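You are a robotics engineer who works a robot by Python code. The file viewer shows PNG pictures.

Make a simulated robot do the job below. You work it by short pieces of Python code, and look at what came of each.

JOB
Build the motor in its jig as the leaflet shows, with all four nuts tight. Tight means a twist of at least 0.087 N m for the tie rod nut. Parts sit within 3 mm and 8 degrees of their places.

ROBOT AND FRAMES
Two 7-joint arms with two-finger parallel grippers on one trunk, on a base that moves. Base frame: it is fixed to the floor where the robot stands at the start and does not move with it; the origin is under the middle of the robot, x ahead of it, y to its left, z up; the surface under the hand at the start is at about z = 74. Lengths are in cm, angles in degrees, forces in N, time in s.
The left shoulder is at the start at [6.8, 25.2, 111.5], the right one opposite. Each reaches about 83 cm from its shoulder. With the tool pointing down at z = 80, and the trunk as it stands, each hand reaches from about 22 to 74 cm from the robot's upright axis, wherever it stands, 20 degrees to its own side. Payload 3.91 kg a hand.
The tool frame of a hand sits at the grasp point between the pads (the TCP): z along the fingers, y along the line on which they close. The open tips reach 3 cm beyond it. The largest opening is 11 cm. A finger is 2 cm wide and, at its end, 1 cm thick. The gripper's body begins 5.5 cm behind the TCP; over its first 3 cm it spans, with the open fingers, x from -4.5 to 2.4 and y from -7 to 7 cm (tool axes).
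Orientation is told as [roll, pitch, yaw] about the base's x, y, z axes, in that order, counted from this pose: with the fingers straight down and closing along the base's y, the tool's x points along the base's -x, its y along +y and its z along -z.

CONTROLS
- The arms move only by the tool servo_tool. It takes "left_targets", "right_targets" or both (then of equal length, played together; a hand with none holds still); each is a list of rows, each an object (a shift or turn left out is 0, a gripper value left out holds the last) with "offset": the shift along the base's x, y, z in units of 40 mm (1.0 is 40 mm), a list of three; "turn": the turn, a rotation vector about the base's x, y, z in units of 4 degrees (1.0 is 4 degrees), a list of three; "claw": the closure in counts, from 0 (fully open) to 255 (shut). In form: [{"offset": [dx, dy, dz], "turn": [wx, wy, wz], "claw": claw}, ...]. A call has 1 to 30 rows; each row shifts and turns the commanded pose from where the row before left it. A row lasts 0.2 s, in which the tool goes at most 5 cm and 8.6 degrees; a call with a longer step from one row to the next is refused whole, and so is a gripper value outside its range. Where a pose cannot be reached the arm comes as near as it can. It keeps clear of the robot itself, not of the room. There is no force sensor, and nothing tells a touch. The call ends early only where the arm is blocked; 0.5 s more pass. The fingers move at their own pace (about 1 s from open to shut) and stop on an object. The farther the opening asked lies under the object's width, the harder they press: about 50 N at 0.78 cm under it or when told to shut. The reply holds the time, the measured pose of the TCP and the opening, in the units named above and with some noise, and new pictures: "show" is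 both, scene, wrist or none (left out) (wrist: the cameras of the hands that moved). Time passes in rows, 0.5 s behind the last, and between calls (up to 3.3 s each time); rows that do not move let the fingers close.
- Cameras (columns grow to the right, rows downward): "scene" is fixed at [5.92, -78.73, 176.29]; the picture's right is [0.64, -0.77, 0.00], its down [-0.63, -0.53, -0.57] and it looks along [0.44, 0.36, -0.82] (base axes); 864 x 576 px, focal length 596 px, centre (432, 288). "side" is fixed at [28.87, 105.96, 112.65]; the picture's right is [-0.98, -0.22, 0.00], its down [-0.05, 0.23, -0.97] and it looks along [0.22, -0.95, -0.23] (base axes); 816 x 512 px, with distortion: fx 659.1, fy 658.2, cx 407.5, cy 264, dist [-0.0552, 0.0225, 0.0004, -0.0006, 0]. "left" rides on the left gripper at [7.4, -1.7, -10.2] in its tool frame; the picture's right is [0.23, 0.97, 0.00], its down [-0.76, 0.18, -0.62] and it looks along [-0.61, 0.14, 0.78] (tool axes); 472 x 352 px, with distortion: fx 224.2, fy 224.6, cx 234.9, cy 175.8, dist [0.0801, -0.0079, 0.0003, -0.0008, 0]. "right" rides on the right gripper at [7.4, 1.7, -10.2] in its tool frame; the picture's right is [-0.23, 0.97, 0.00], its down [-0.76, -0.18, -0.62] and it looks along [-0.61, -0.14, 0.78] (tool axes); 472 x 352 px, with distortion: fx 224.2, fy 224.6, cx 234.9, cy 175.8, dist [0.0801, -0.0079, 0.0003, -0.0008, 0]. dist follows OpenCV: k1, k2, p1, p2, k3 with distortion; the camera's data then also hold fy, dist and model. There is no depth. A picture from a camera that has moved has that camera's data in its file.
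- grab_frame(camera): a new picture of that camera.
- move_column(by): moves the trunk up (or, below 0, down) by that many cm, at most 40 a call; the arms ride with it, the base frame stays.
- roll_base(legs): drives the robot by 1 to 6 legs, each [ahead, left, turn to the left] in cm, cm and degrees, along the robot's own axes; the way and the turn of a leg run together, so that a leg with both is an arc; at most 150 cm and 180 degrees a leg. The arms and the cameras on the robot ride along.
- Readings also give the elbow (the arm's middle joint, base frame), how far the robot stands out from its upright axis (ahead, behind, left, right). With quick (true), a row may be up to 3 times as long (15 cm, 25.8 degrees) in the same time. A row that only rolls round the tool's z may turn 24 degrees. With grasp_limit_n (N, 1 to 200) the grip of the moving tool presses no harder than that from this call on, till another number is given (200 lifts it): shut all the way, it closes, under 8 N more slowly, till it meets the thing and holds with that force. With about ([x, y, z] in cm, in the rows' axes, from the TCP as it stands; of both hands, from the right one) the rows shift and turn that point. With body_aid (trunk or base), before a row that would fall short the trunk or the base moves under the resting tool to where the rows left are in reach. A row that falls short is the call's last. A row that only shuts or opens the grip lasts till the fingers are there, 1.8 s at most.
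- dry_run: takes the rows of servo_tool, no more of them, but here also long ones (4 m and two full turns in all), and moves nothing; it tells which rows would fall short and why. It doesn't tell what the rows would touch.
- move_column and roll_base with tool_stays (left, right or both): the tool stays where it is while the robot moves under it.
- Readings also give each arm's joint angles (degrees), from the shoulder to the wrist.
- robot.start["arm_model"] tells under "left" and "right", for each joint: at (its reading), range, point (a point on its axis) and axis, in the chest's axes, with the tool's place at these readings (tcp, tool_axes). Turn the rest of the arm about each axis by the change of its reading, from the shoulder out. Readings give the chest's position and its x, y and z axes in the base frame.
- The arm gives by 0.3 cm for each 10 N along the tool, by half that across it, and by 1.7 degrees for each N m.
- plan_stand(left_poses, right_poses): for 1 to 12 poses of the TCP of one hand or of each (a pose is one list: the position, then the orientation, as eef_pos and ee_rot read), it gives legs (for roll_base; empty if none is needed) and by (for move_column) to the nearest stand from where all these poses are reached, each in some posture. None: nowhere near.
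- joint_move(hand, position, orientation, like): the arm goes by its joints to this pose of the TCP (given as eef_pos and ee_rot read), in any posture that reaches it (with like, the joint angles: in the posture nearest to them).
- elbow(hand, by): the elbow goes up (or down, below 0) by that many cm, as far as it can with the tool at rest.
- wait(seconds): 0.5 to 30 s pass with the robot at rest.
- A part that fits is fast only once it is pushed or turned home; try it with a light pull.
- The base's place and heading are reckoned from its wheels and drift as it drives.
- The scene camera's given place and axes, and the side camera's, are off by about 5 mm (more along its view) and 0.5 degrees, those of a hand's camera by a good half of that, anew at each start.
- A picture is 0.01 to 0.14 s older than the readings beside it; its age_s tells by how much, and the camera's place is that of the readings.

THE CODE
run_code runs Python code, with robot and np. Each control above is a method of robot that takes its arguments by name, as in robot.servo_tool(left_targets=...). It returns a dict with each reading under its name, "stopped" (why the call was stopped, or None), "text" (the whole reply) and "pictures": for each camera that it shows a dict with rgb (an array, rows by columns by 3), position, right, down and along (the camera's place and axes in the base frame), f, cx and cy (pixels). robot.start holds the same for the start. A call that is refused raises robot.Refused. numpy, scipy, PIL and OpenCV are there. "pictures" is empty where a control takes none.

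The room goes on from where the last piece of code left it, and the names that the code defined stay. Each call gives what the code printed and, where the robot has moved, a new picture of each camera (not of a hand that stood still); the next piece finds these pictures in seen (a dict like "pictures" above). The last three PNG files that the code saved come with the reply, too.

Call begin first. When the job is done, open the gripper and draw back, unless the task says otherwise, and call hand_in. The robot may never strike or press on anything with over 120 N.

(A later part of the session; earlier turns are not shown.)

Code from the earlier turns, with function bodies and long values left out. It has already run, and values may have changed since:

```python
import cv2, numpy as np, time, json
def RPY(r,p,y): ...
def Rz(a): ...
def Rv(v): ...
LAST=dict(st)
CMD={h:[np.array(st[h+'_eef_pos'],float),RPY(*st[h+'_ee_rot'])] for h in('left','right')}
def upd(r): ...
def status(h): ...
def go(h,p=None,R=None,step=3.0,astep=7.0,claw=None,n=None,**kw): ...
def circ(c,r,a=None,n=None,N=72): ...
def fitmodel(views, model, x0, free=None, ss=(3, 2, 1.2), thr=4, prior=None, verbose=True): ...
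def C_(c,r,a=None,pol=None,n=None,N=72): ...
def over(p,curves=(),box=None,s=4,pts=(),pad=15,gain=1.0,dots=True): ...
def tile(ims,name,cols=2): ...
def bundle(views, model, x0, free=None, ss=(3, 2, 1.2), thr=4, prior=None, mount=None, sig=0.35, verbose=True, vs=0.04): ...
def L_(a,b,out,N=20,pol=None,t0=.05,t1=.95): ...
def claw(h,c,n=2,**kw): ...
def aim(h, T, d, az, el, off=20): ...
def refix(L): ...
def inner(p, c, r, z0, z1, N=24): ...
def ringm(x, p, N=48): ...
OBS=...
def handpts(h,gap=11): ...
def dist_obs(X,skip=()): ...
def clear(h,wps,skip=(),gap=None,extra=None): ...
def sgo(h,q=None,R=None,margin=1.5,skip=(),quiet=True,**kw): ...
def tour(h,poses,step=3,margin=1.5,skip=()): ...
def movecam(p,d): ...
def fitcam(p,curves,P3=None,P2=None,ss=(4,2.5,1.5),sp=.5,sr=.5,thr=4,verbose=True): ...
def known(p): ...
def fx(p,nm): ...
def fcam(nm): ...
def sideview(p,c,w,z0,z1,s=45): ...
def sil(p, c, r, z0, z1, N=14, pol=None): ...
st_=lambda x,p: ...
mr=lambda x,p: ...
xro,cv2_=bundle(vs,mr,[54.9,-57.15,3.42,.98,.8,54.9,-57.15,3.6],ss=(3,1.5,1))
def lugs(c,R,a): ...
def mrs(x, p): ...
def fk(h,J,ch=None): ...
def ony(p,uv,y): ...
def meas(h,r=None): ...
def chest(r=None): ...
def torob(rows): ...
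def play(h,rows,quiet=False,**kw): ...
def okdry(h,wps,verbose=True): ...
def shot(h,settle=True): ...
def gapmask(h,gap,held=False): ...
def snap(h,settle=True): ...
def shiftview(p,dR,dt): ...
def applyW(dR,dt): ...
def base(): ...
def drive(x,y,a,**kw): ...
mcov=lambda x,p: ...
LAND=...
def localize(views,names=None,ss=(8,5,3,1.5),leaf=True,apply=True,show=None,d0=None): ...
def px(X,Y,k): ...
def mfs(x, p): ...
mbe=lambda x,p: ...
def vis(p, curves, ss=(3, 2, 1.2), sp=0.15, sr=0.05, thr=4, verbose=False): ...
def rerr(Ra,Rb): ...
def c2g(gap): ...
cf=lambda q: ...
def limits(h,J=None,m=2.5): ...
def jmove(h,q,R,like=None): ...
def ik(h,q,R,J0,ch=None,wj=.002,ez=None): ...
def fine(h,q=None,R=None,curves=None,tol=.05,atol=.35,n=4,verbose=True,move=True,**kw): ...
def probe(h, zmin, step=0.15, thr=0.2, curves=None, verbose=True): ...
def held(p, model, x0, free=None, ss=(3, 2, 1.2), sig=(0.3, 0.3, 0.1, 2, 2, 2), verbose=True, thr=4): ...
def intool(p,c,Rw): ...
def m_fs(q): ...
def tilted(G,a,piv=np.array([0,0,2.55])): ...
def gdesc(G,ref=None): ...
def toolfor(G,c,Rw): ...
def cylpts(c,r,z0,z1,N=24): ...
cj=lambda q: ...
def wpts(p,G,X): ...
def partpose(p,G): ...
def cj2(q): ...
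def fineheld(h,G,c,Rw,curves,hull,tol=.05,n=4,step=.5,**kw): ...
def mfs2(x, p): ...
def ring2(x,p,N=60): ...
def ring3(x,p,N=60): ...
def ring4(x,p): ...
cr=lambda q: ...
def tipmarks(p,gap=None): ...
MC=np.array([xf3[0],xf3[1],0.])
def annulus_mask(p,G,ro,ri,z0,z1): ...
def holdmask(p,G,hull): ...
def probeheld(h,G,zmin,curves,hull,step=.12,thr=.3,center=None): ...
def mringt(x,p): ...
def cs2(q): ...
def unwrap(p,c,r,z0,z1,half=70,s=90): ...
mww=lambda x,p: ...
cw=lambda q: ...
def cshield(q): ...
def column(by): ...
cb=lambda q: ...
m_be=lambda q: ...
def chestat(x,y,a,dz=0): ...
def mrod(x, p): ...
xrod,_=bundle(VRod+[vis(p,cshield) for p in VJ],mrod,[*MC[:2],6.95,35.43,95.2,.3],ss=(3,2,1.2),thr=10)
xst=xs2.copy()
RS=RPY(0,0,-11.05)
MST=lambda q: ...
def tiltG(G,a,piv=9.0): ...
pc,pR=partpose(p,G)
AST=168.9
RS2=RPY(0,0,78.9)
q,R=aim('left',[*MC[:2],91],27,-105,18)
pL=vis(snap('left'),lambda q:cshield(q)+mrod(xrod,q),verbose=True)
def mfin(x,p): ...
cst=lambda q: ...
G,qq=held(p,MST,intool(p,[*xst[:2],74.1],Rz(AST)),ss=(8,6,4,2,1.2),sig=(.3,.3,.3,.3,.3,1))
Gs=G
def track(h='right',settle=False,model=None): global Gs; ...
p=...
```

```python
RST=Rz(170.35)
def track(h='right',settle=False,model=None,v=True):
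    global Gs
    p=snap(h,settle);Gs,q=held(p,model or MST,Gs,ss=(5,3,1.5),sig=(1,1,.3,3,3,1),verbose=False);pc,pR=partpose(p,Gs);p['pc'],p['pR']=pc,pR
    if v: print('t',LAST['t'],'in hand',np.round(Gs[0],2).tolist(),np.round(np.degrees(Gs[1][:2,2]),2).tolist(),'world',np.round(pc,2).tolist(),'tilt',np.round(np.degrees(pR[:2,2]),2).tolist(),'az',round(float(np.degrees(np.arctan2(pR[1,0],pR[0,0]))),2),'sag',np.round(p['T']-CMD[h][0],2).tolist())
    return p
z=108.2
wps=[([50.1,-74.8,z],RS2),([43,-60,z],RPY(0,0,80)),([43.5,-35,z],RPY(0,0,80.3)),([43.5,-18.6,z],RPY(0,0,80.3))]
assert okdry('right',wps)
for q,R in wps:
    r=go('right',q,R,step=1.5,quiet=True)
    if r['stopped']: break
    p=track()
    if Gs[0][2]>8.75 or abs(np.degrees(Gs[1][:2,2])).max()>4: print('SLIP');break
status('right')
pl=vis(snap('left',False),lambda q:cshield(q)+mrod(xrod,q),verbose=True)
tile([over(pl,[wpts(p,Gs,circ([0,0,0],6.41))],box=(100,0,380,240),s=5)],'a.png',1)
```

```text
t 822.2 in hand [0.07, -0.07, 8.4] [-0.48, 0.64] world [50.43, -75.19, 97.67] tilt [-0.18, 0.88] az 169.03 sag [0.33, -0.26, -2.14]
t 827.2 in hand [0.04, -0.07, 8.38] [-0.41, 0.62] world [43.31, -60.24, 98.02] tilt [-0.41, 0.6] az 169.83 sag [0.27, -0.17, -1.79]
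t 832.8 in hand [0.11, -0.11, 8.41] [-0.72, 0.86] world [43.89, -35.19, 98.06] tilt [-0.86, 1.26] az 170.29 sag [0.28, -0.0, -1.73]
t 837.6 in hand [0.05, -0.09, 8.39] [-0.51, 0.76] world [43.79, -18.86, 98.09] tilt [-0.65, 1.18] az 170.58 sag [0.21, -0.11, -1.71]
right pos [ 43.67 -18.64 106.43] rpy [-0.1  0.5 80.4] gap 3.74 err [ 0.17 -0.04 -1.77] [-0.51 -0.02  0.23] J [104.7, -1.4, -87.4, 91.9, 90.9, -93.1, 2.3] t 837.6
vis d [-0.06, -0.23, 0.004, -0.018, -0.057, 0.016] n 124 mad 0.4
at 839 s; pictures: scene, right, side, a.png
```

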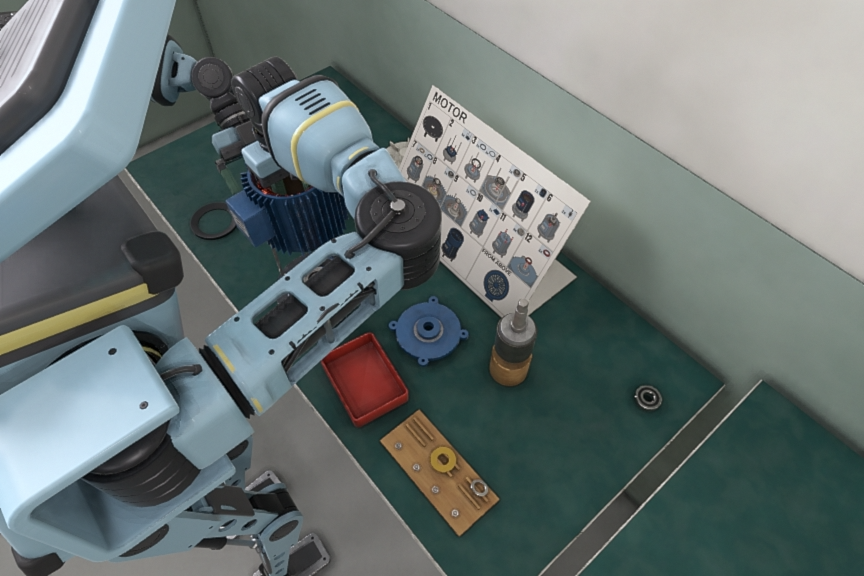

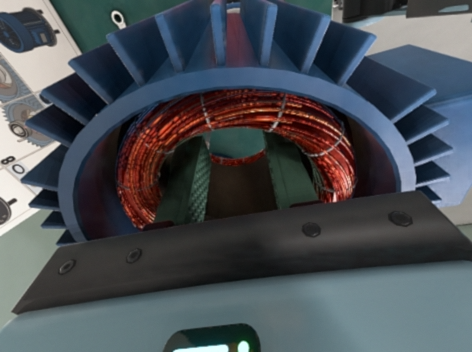

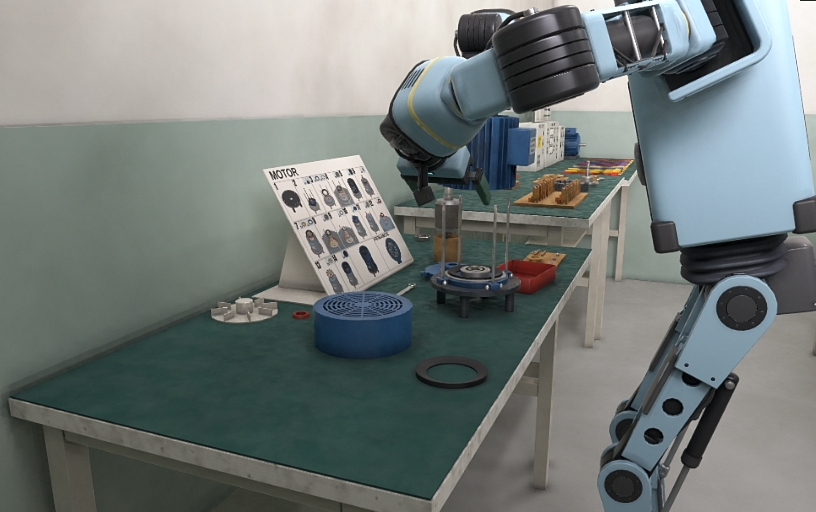

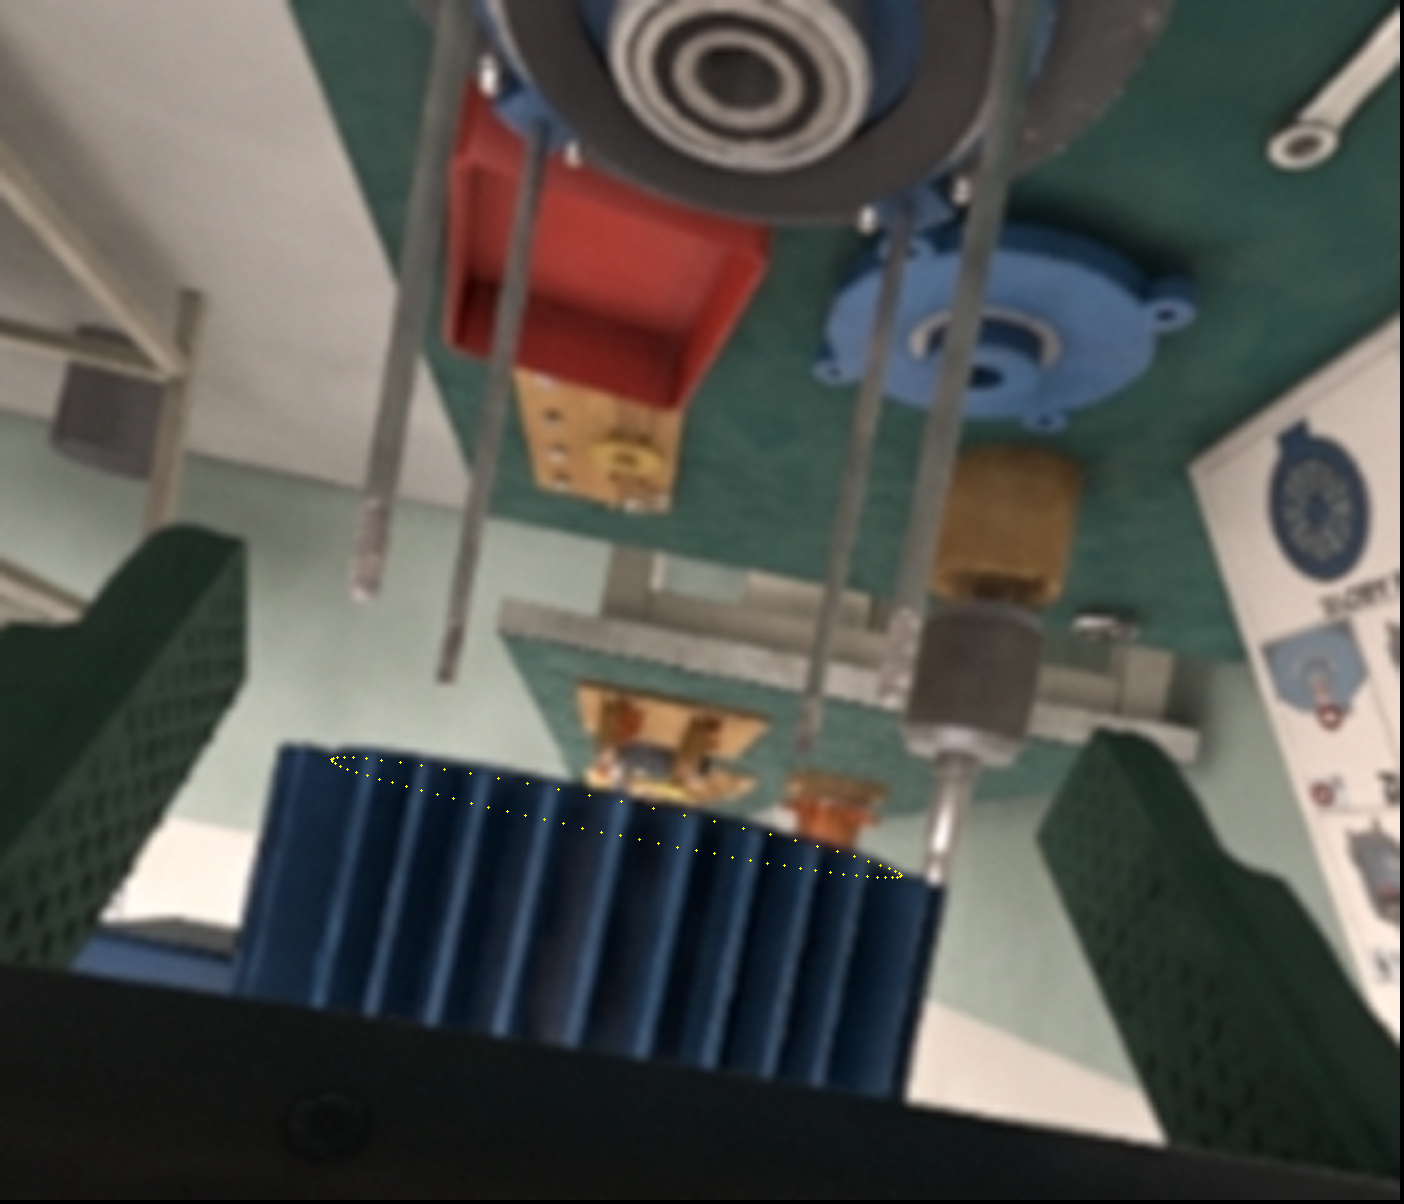

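```python
def correct(h,p,G,c,Rw,k=.8,ka=.7,step=.5,dead=.025):
    cc,cR=partpose({'T':CMD[h][0],'R':CMD[h][1]},G);e=p['pc']-np.array(c);a=rerr(p['pR'],Rw)
    d=-e*np.array([k,k,1.]);d[:2]*=abs(e[:2])>dead
    q,R=toolfor(G,cc+d,Rv(-a*np.where(abs(a)>.5,ka,np.where(abs(a)>.15,ka*.6,0)))@cR)
    return go(h,q,R,step=step,quiet=True)
SC=np.array([43.46,-18.58])
for i in range(4):
    correct('right',p,Gs,[*SC,96.0],RST,k=1 if i==0 else .7,ka=1 if i==0 else .7);p=track()
pl=vis(snap('left',False),lambda q:cshield(q)+mrod(xrod,q),verbose=True)
def mside(x,q,z1=6):
    # x,y,zbottom,az,tiltx,tilty : outer faces of the fins that face the camera
    Rp=Rv([-x[5],x[4],0])@Rz(x[3]);c=np.array(x[:3]);d=q['position']-c;a0=np.degrees(np.arctan2(d[1],d[0]));o=[]
    for k in range(40):
        if k%10==5 or abs((x[3]+9*k-a0+180)%360-180)>50: continue
        a=np.radians(9*k);u=Rp@[np.cos(a),np.sin(a),0];v=Rp@[-np.sin(a),np.cos(a),0];w=Rp[:,2]
        for sg in(-1,1): o.append(L_(c+7.48*u+sg*.1*v+.5*w,c+7.48*u+sg*.1*v+z1*w,sg*v,10,pol=[-.6,-.6,-.6]))
    return o
x0=[*p['pc'],170.35,*np.degrees(p['pR'][:2,2])]
x,_=fitmodel([pl],mside,x0,free=[0,1,3],ss=(2,1.2)) if False else bundle([pl],mside,x0,free=[0,1,3],ss=(2,1.2),vs=.002)
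tile([over(pl,mside(x0,pl)+mrod(xrod,pl),box=(130,70,330,220),s=7,gain=1.4)],'a.png',1)
```

```text
t 843.6 in hand [0.06, -0.1, 8.4] [-0.58, 0.82] world [43.62, -18.58, 96.07] tilt [-0.54, 0.14] az 170.25 sag [0.29, -0.09, -1.64]
t 846.8 in hand [0.08, -0.1, 8.41] [-0.66, 0.84] world [43.47, -18.58, 95.98] tilt [-0.14, 0.09] az 170.33 sag [0.25, -0.1, -1.64]
t 849.7 in hand [0.07, -0.1, 8.41] [-0.63, 0.86] world [43.4, -18.52, 95.97] tilt [0.0, 0.1] az 170.51 sag [0.2, -0.03, -1.67]
t 852.4 in hand [0.09, -0.11, 8.42] [-0.72, 0.89] world [43.46, -18.59, 96.02] tilt [-0.23, 0.16] az 170.37 sag [0.18, -0.05, -1.65]
vis d [-0.065, -0.217, -0.005, -0.036, -0.065, 0.024] n 117 mad 0.31
fit [43.397, -18.501, 96.017, 169.469, -0.235, 0.165] 
 sd [0.029, 0.026, 0.248] n [164] mad px 0.448 view corr [0.0, 0.0, 0.0, 0.0, 0.0, 0.0]
at 854 s; pictures: scene, right, side, a.png
```

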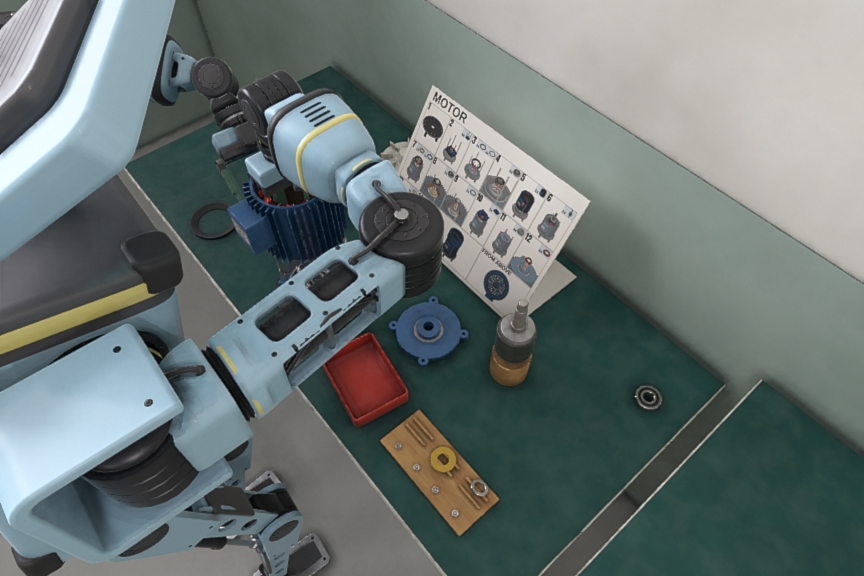

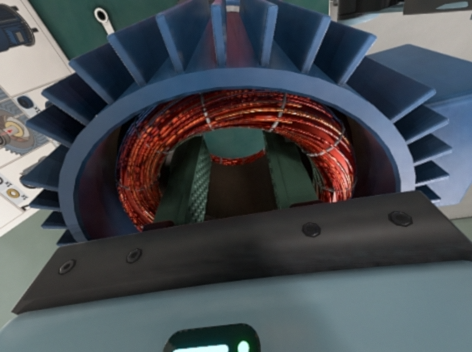

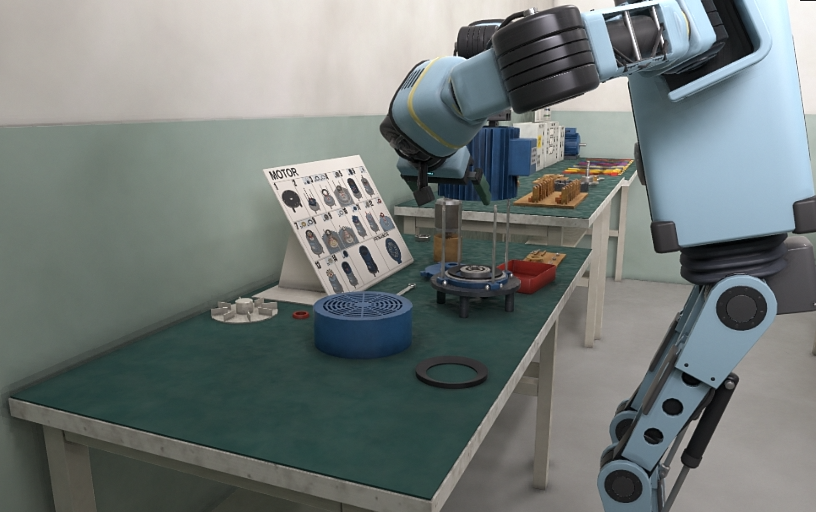

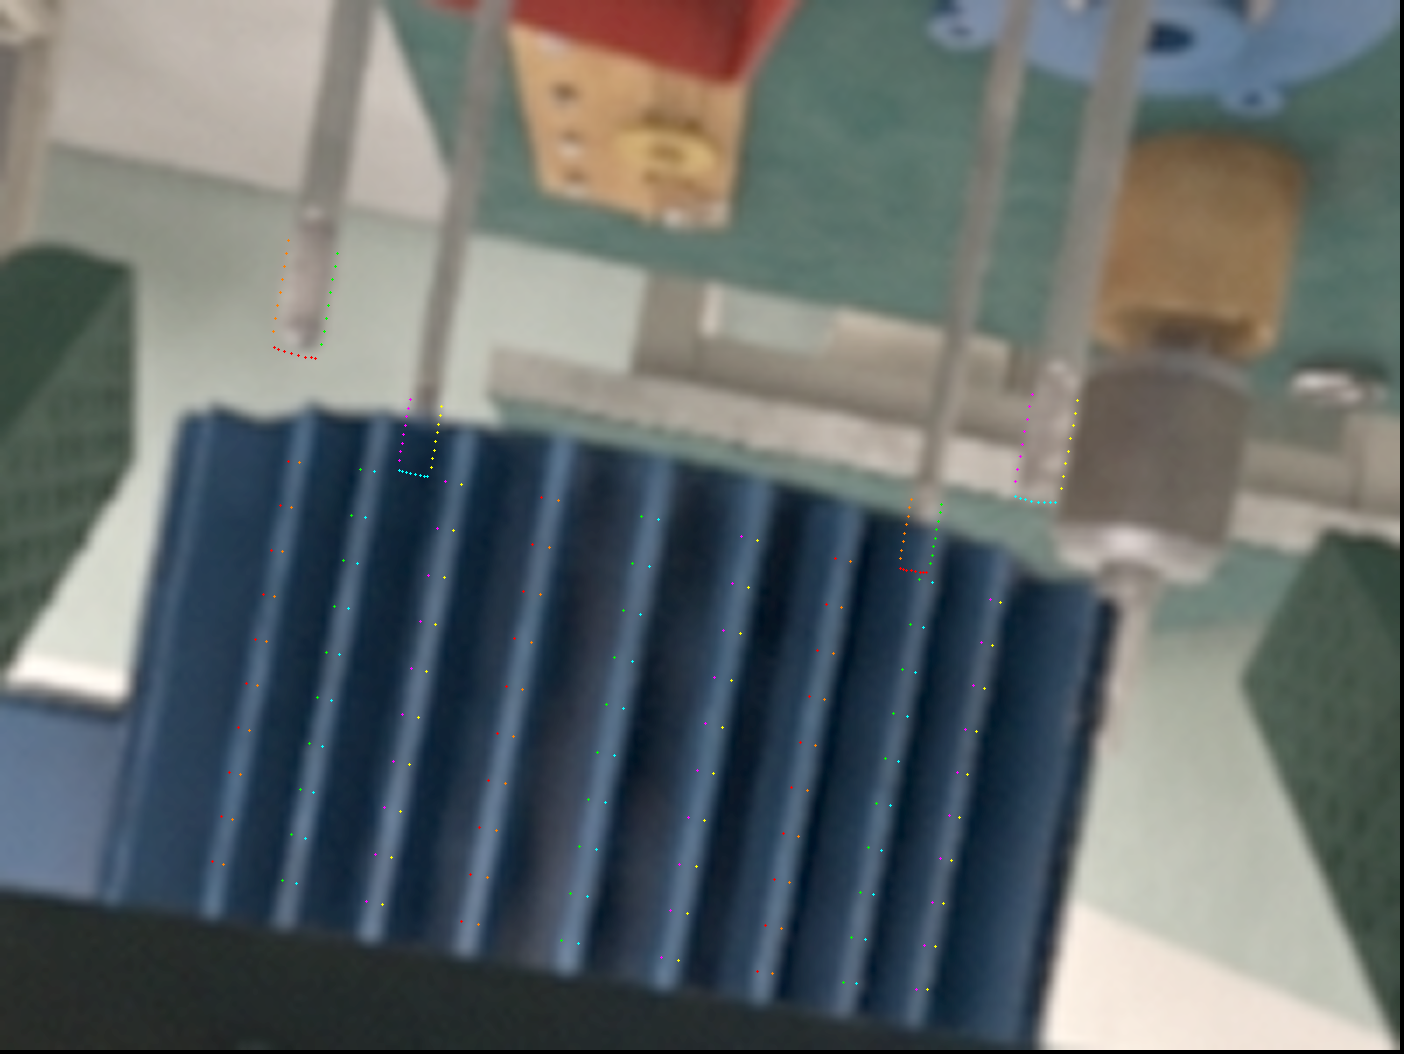

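```python
def descend(h,p,zs,c,Rw,sag0,thr=.3,step=.5,tr=None):
    for z in zs:
        r=correct(h,p,Gs,[*c[:2],z],Rw,k=.6,ka=.6,step=step);p=(tr or track)(h)
        s=(p['T']-CMD[h][0])[2]
        if r['stopped'] or s>sag0+thr: print('CONTACT',round(s-sag0,2));return p,True
        sag0=.7*sag0+.3*s
    return p,False
p,hit=descend('right',p,[95.4,94.9,94.3,93,91,89],SC,RST,-1.65)
pl=snap('left',False);tile([over(pl,[],box=(130,0,330,200),s=5,gain=1.4)],'a.png',1)
```

```text
t 857.9 in hand [0.1, -0.12, 8.43] [-0.8, 0.97] world [43.58, -18.66, 95.38] tilt [-0.21, 0.37] az 170.2 sag [0.3, -0.07, -1.66]
t 860.7 in hand [0.09, -0.13, 8.43] [-0.77, 1.02] world [43.56, -18.57, 94.86] tilt [-0.12, -0.04] az 170.44 sag [0.35, -0.08, -1.7]
t 864.0 in hand [0.1, -0.14, 8.43] [-0.83, 1.04] world [43.38, -18.49, 94.38] tilt [-0.14, 0.31] az 170.08 sag [0.23, 0.06, -1.61]
t 867.3 in hand [0.11, -0.14, 8.44] [-0.88, 1.07] world [43.38, -18.66, 92.86] tilt [-0.19, 0.08] az 170.35 sag [0.17, -0.07, -1.75]
t 871.3 in hand [0.13, -0.15, 8.44] [-0.96, 1.1] world [43.55, -18.67, 91.01] tilt [-0.02, 0.44] az 170.2 sag [0.31, -0.07, -1.73]
t 875.3 in hand [0.2, -0.18, 8.48] [-1.26, 1.29] world [43.31, -18.55, 89.01] tilt [-0.13, 0.19] az 170.22 sag [0.1, 0.0, -1.68]
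at 877 s; pictures: scene, right, side, a.png
```

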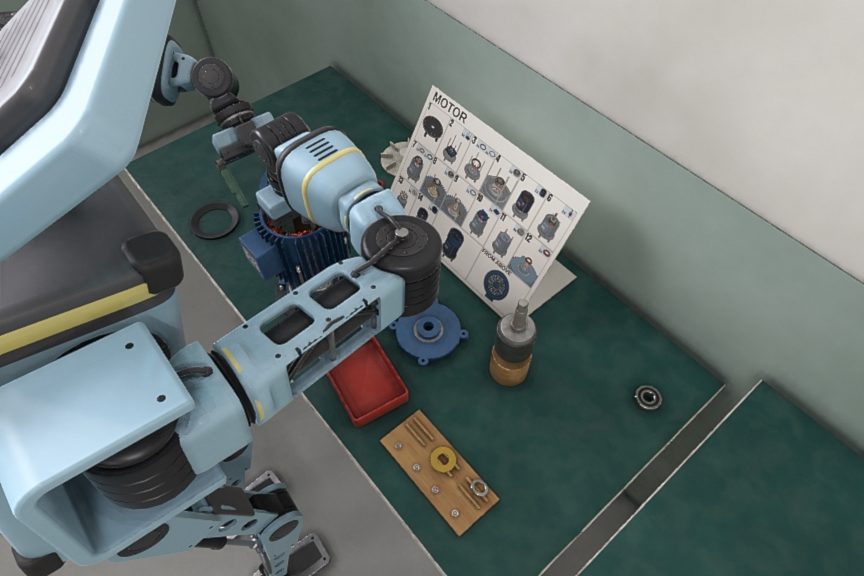

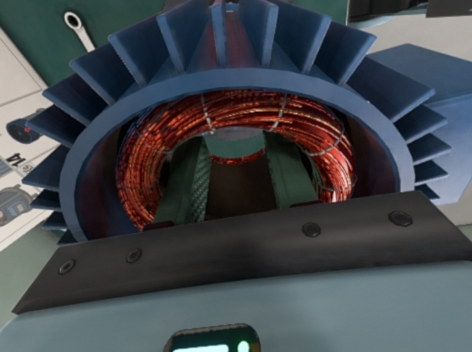

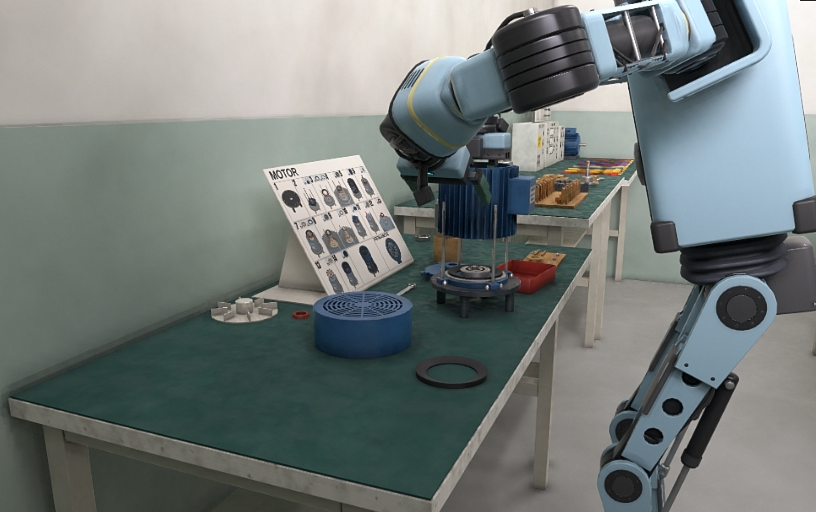

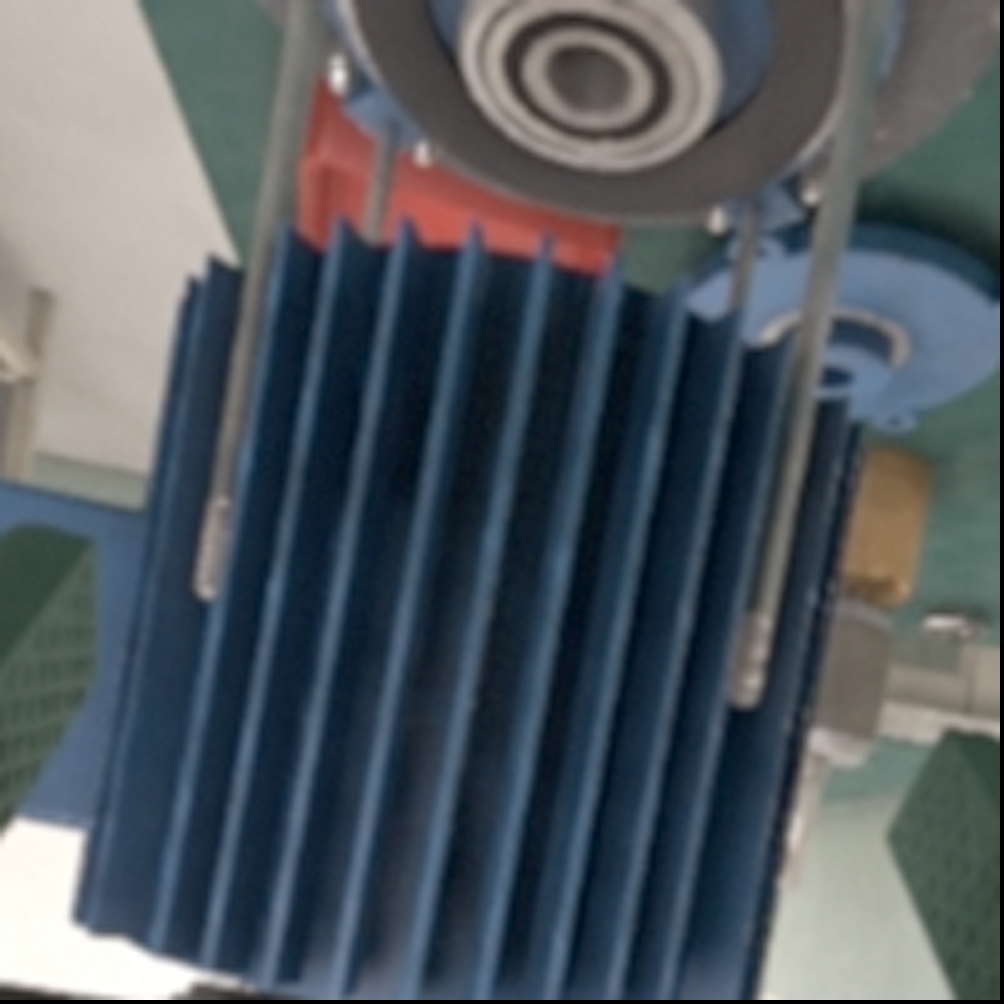

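```python
def descend(h,p,zs,c,Rw,sag0,thr=.3,step=.5,tr=None,k=.4,ka=.5):
    for z in zs:
        r=correct(h,p,Gs,[*c[:2],z],Rw,k=k,ka=ka,step=step);p=(tr or track)(h)
        s=(p['T']-CMD[h][0])[2]
        if r['stopped'] or s>sag0+thr: print('CONTACT',round(s-sag0,2));return p,True
        sag0=.7*sag0+.3*s
    return p,False
p,hit=descend('right',p,[86.5,84,82.2,81.5,81.15,80.9,80.7,80.5,80.3,80.15],SC,RST,-1.7)
pl=snap('left',False);tile([over(pl,[],box=(130,0,330,200),s=5,gain=1.4)],'a.png',1)
```

```text
t 881.4 in hand [0.15, -0.15, 8.46] [-1.07, 1.15] world [43.34, -18.58, 86.57] tilt [-0.02, -0.04] az 170.12 sag [0.09, -0.06, -1.63]
t 885.2 in hand [0.16, -0.16, 8.47] [-1.14, 1.19] world [43.41, -18.52, 83.99] tilt [-0.05, 0.17] az 170.45 sag [0.11, 0.03, -1.63]
t 889.5 in hand [0.17, -0.16, 8.47] [-1.17, 1.24] world [43.47, -18.55, 82.13] tilt [0.01, 0.27] az 170.54 sag [0.16, 0.05, -1.69]
t 892.4 in hand [0.16, -0.17, 8.48] [-1.15, 1.26] world [43.45, -18.68, 81.47] tilt [-0.11, 0.2] az 170.09 sag [0.12, -0.07, -1.71]
t 895.2 in hand [0.18, -0.17, 8.48] [-1.24, 1.28] world [43.46, -18.58, 81.14] tilt [-0.18, 0.25] az 170.34 sag [0.12, 0.01, -1.72]
t 897.9 in hand [0.16, -0.18, 8.48] [-1.16, 1.32] world [43.56, -18.61, 80.91] tilt [-0.17, 0.06] az 170.34 sag [0.21, -0.04, -1.71]
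t 900.7 in hand [0.17, -0.18, 8.48] [-1.21, 1.34] world [43.46, -18.57, 80.77] tilt [-0.03, 0.08] az 170.5 sag [0.16, -0.01, -1.63]
t 903.3 in hand [0.17, -0.18, 8.49] [-1.22, 1.35] world [43.52, -18.63, 80.67] tilt [0.06, -0.28] az 170.47 sag [0.24, -0.13, -1.46]
t 906.5 in hand [0.17, -0.18, 8.49] [-1.22, 1.36] world [43.52, -18.61, 80.66] tilt [0.15, -0.25] az 170.44 sag [0.28, -0.13, -1.1]
CONTACT 0.52
at 908 s; pictures: scene, right, side, a.png
```

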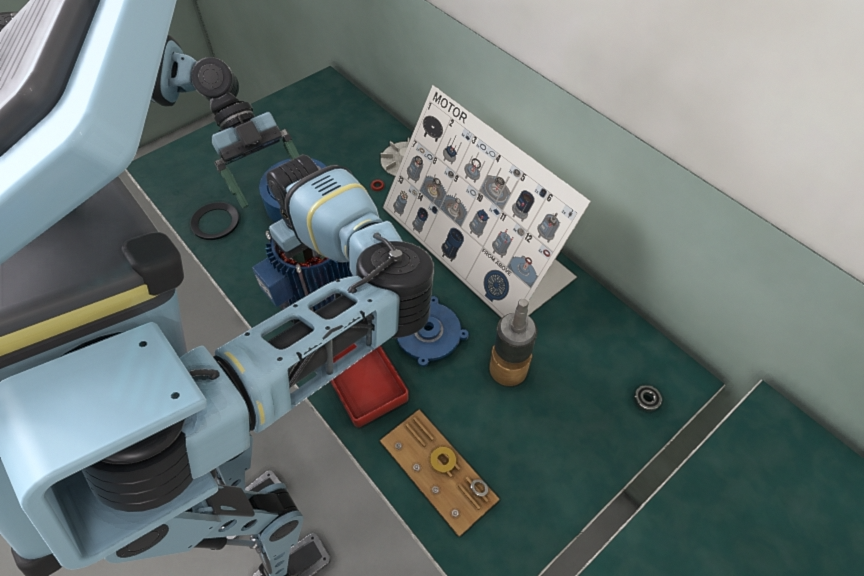

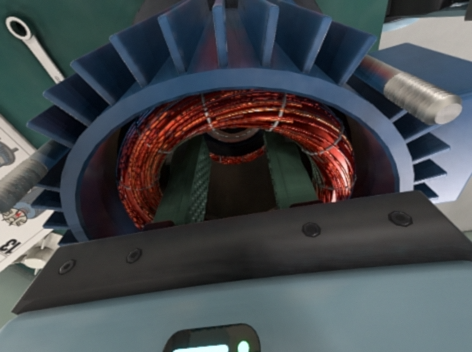

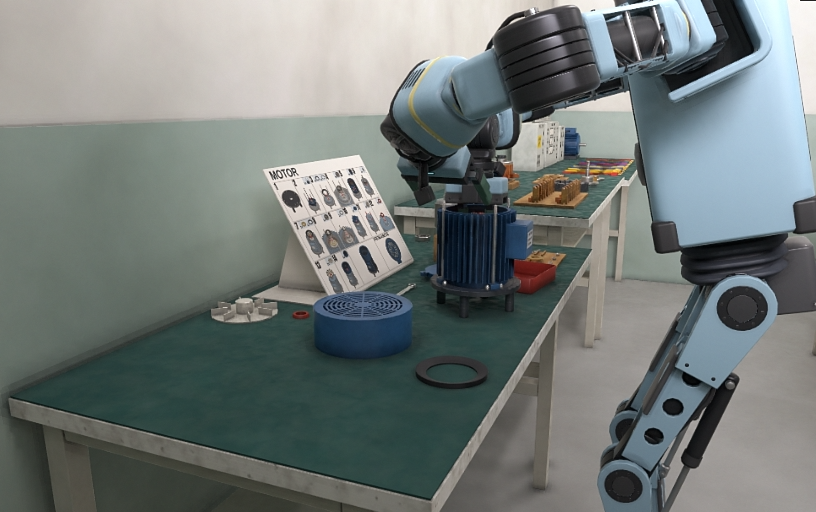

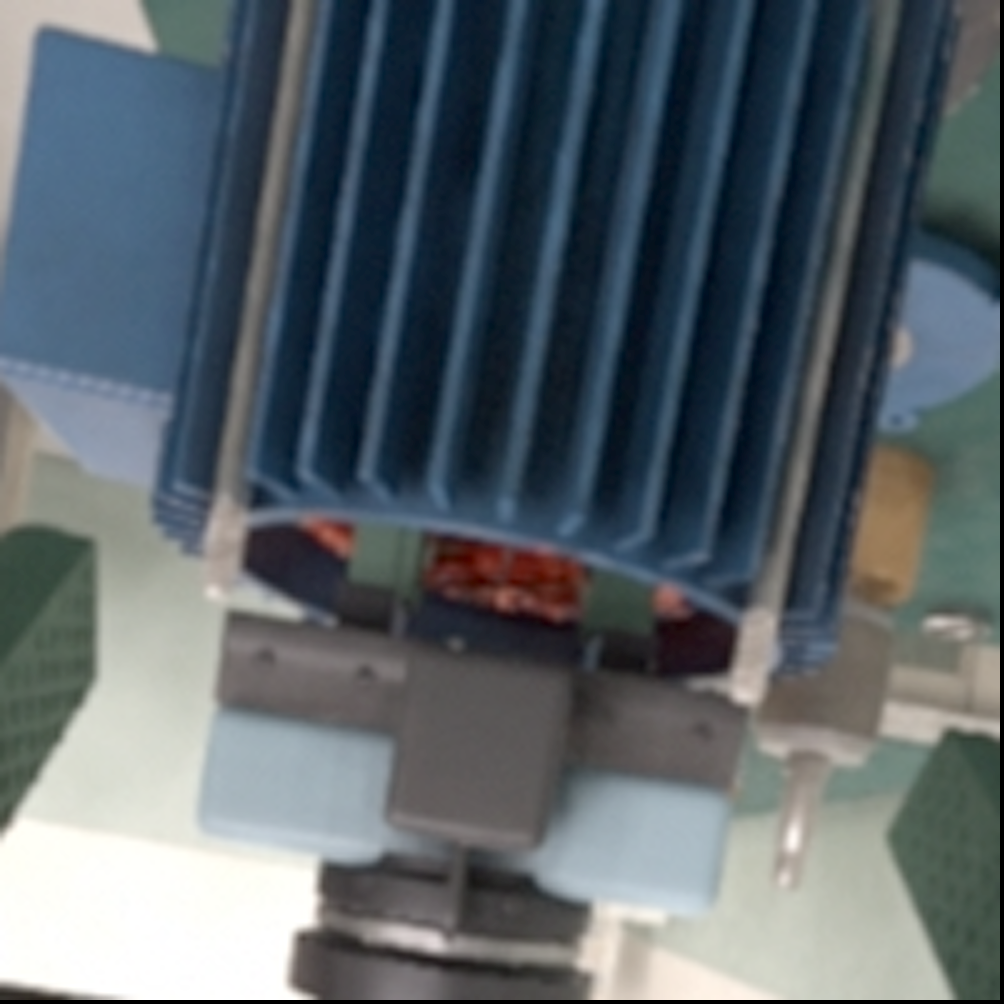

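```python
go('right',CMD['right'][0]+[.15,-.08,-1.1],step=.3,quiet=True);p=track()
print(claw('right',c2g(2.0)))
go('right',[*SC,CMD['right'][0][2]+1.5],RPY(0,0,80.3),step=.5,quiet=True)
go('right',[*SC,101],step=1.5,quiet=True)
pa=snap('right')
OBS['motor']=('c',MC[0],MC[1],7.6,93.7);OBS['tbox']=('c',MC[0]-8.4,MC[1]+1.4,3.9,91);del OBS['stator'];LAND.pop('stator')
q,R=aim('left',[*MC[:2],83],27,-105,18);sgo('left',q,R);pl=snap('left')
xsm,VV=bundle([pa],lambda x,q:mfin(x,q)+mrod(xrod,q),[*SC,93.6,6.41,6,170.35,93.4,7.5,.105],free=[0,1,2,5,6],ss=(4,2,1.2))
tile([over(VV[0],mfin(xsm,VV[0])+mrod(xrod,VV[0]),box=(80,0,400,240),s=4)],'a.png',1)
tile([over(pl,[],box=(130,0,340,200),s=6,gain=1.6)],'b.png',1)
```

```text
t 911.9 in hand [0.18, -0.19, 8.5] [-1.26, 1.38] world [43.52, -18.62, 80.66] tilt [0.13, -0.23] az 170.47 sag [0.12, -0.05, 0.01]
1.96
fit [43.47, -18.533, 93.625, 6.41, 6.0, 170.46, 93.435, 7.5, 0.105] 
 sd [0.006, 0.006, 0.021, 0.043, 0.021] n [418] mad px 0.164 view corr [0.0, 0.0, 0.0, 0.0, 0.0, 0.0]
at 919 s; pictures: scene, right, left, side, a.png, b.png
```

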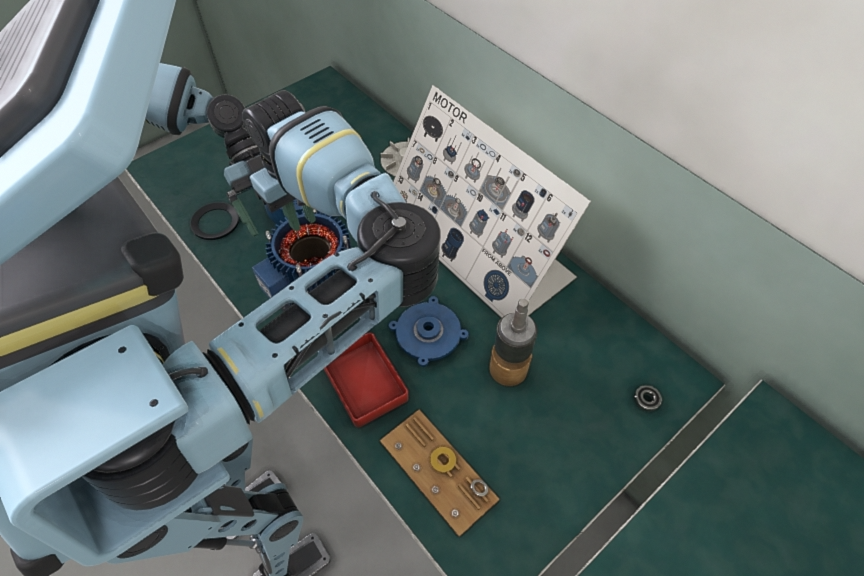

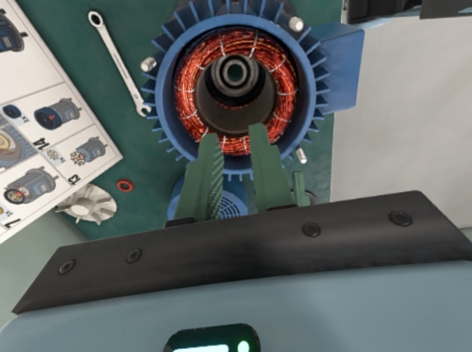

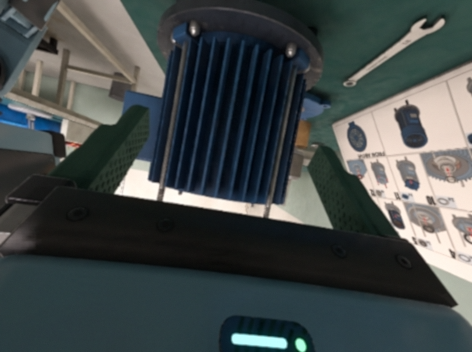

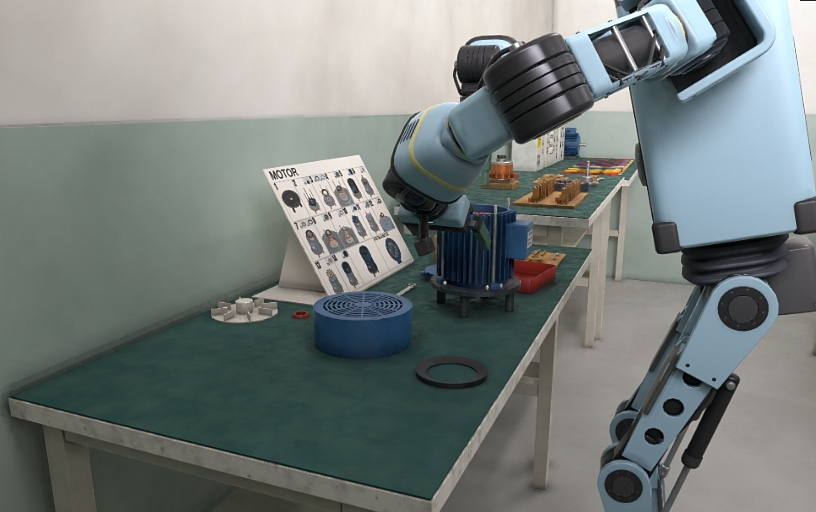

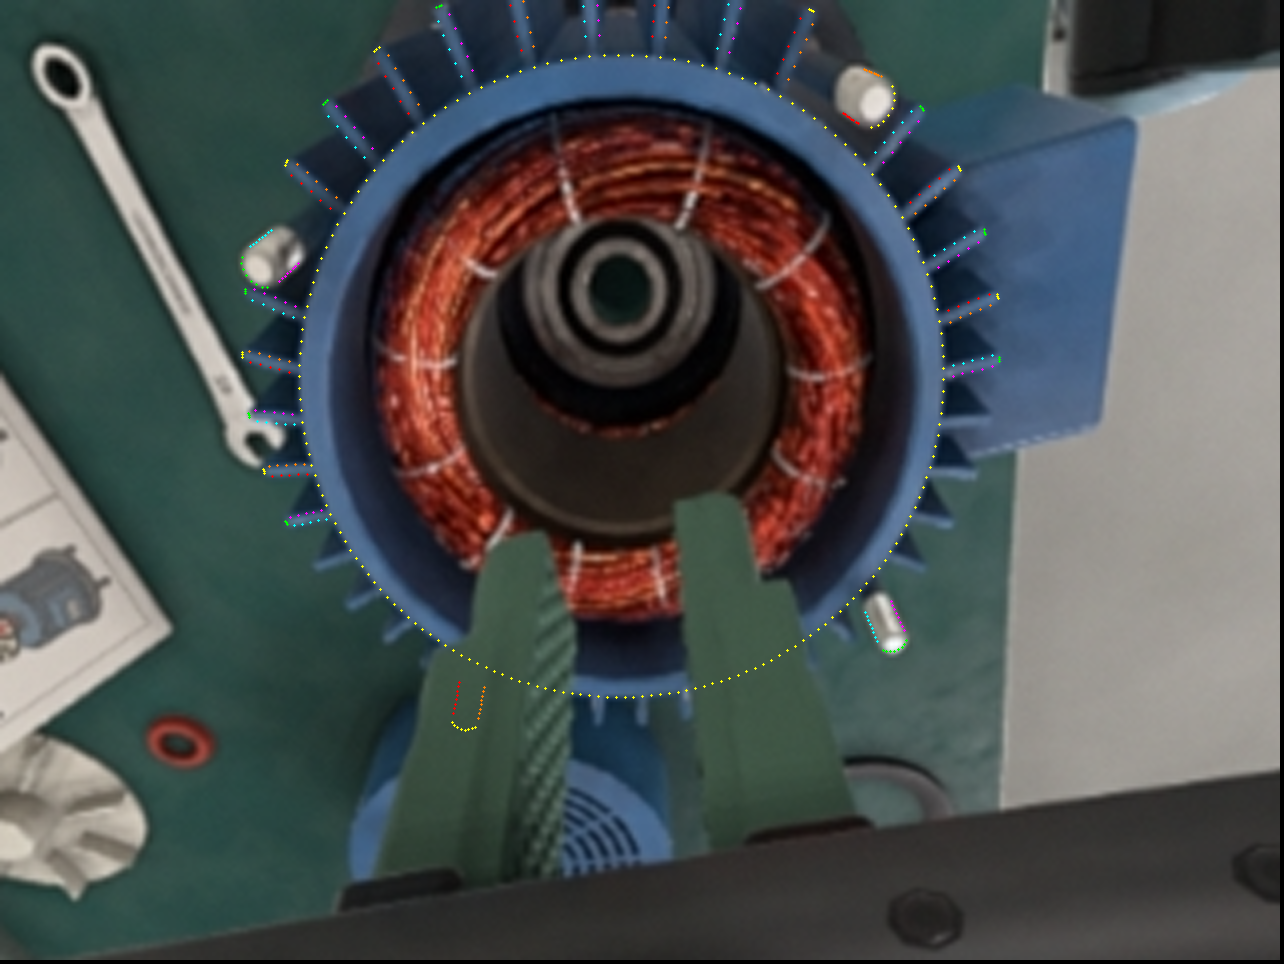

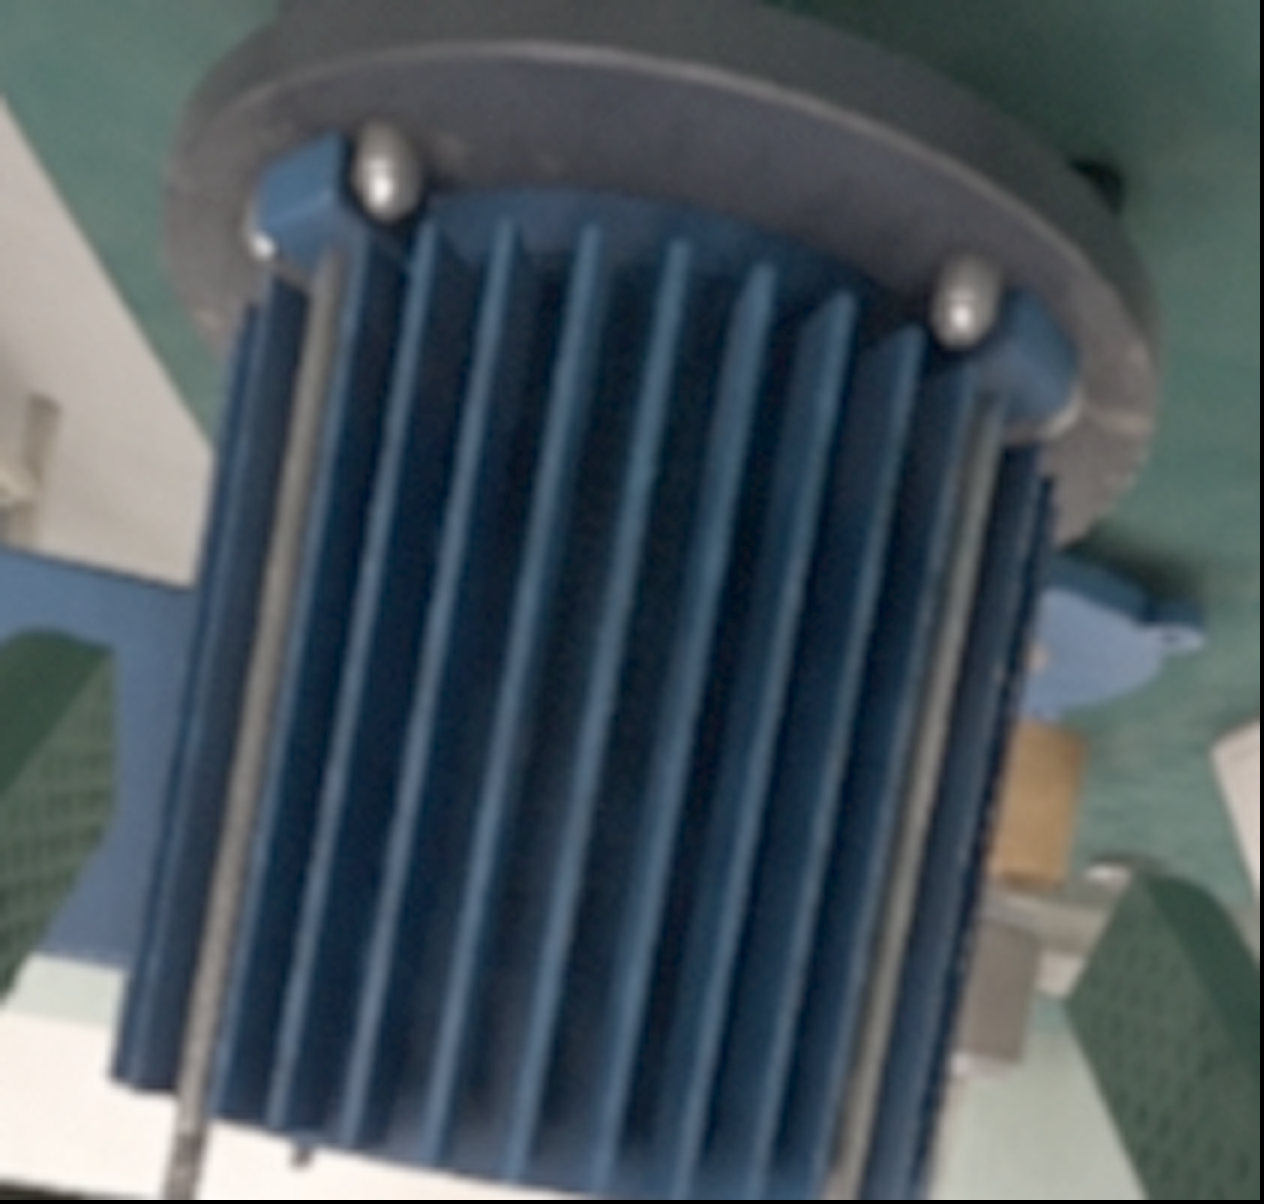

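```python
q,R=aim('left',[*MC[:2],95],29,-105,20);sgo('left',q,R)
cmot=lambda q:mfin(xsm,q)+mrod(xrod,q)
claw('right',c2g(6))
sgo('right',[*SC,104],[0,0,35]);sgo('right',[*SC,104],[0,0,-10]);pb=snap('right')
xsm,VV=bundle([pa,pb],lambda x,q:mfin(x,q)+mrod(xrod,q),xsm,free=[0,1,2,5,6],ss=(3,2,1.2))
VRo=[]
for q,R in [([46,-50,104],[0,-10,-25]),([49,-60,103],[0,-10,20]),([54,-57,103],[0,0,-50]),([55.05,-57.1,101.5],[0,0,-10])]:
    sgo('right',q,R);VRo.append(snap('right'))
status('right')
xr2,VRo=bundle(VRo,mr,xro,free=[0,1,2,3,4,5,6,7])
tile([over(p,mr(xr2,p),box=(110,0,360,240),s=3,gain=1.2) for p in VRo],'a.png',2)
```

```text
fit [43.479, -18.541, 93.621, 6.41, 6.0, 170.451, 93.424, 7.5, 0.105] 
 sd [0.005, 0.004, 0.016, 0.031, 0.016] n [418, 400] mad px 0.179 view corr [0.02, 0.05, 0.025, 0.0, 0.001, 0.01]
right pos [ 55.19 -57.04 101.57] rpy [  0.1   0.2 -10.3] gap 5.99 err [0.14 0.06 0.07] [ 0.13  0.18 -0.17] J [100.9, 39.1, -90.4, 79.1, 88.5, -87.6, 39.5] t 936.7
fit [55.108, -57.15, 3.473, 1.001, 0.868, 55.127, -57.175, 3.633] 
 sd [0.036, 0.025, 0.013, 0.005, 0.007, 0.039, 0.027, 0.013] n [92, 90, 93, 85] mad px 0.16 view corr [0.05, 0.027, 0.0, 0.011, 0.018, 0.005]
at 937 s; pictures: scene, right, left, side, a.png
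```

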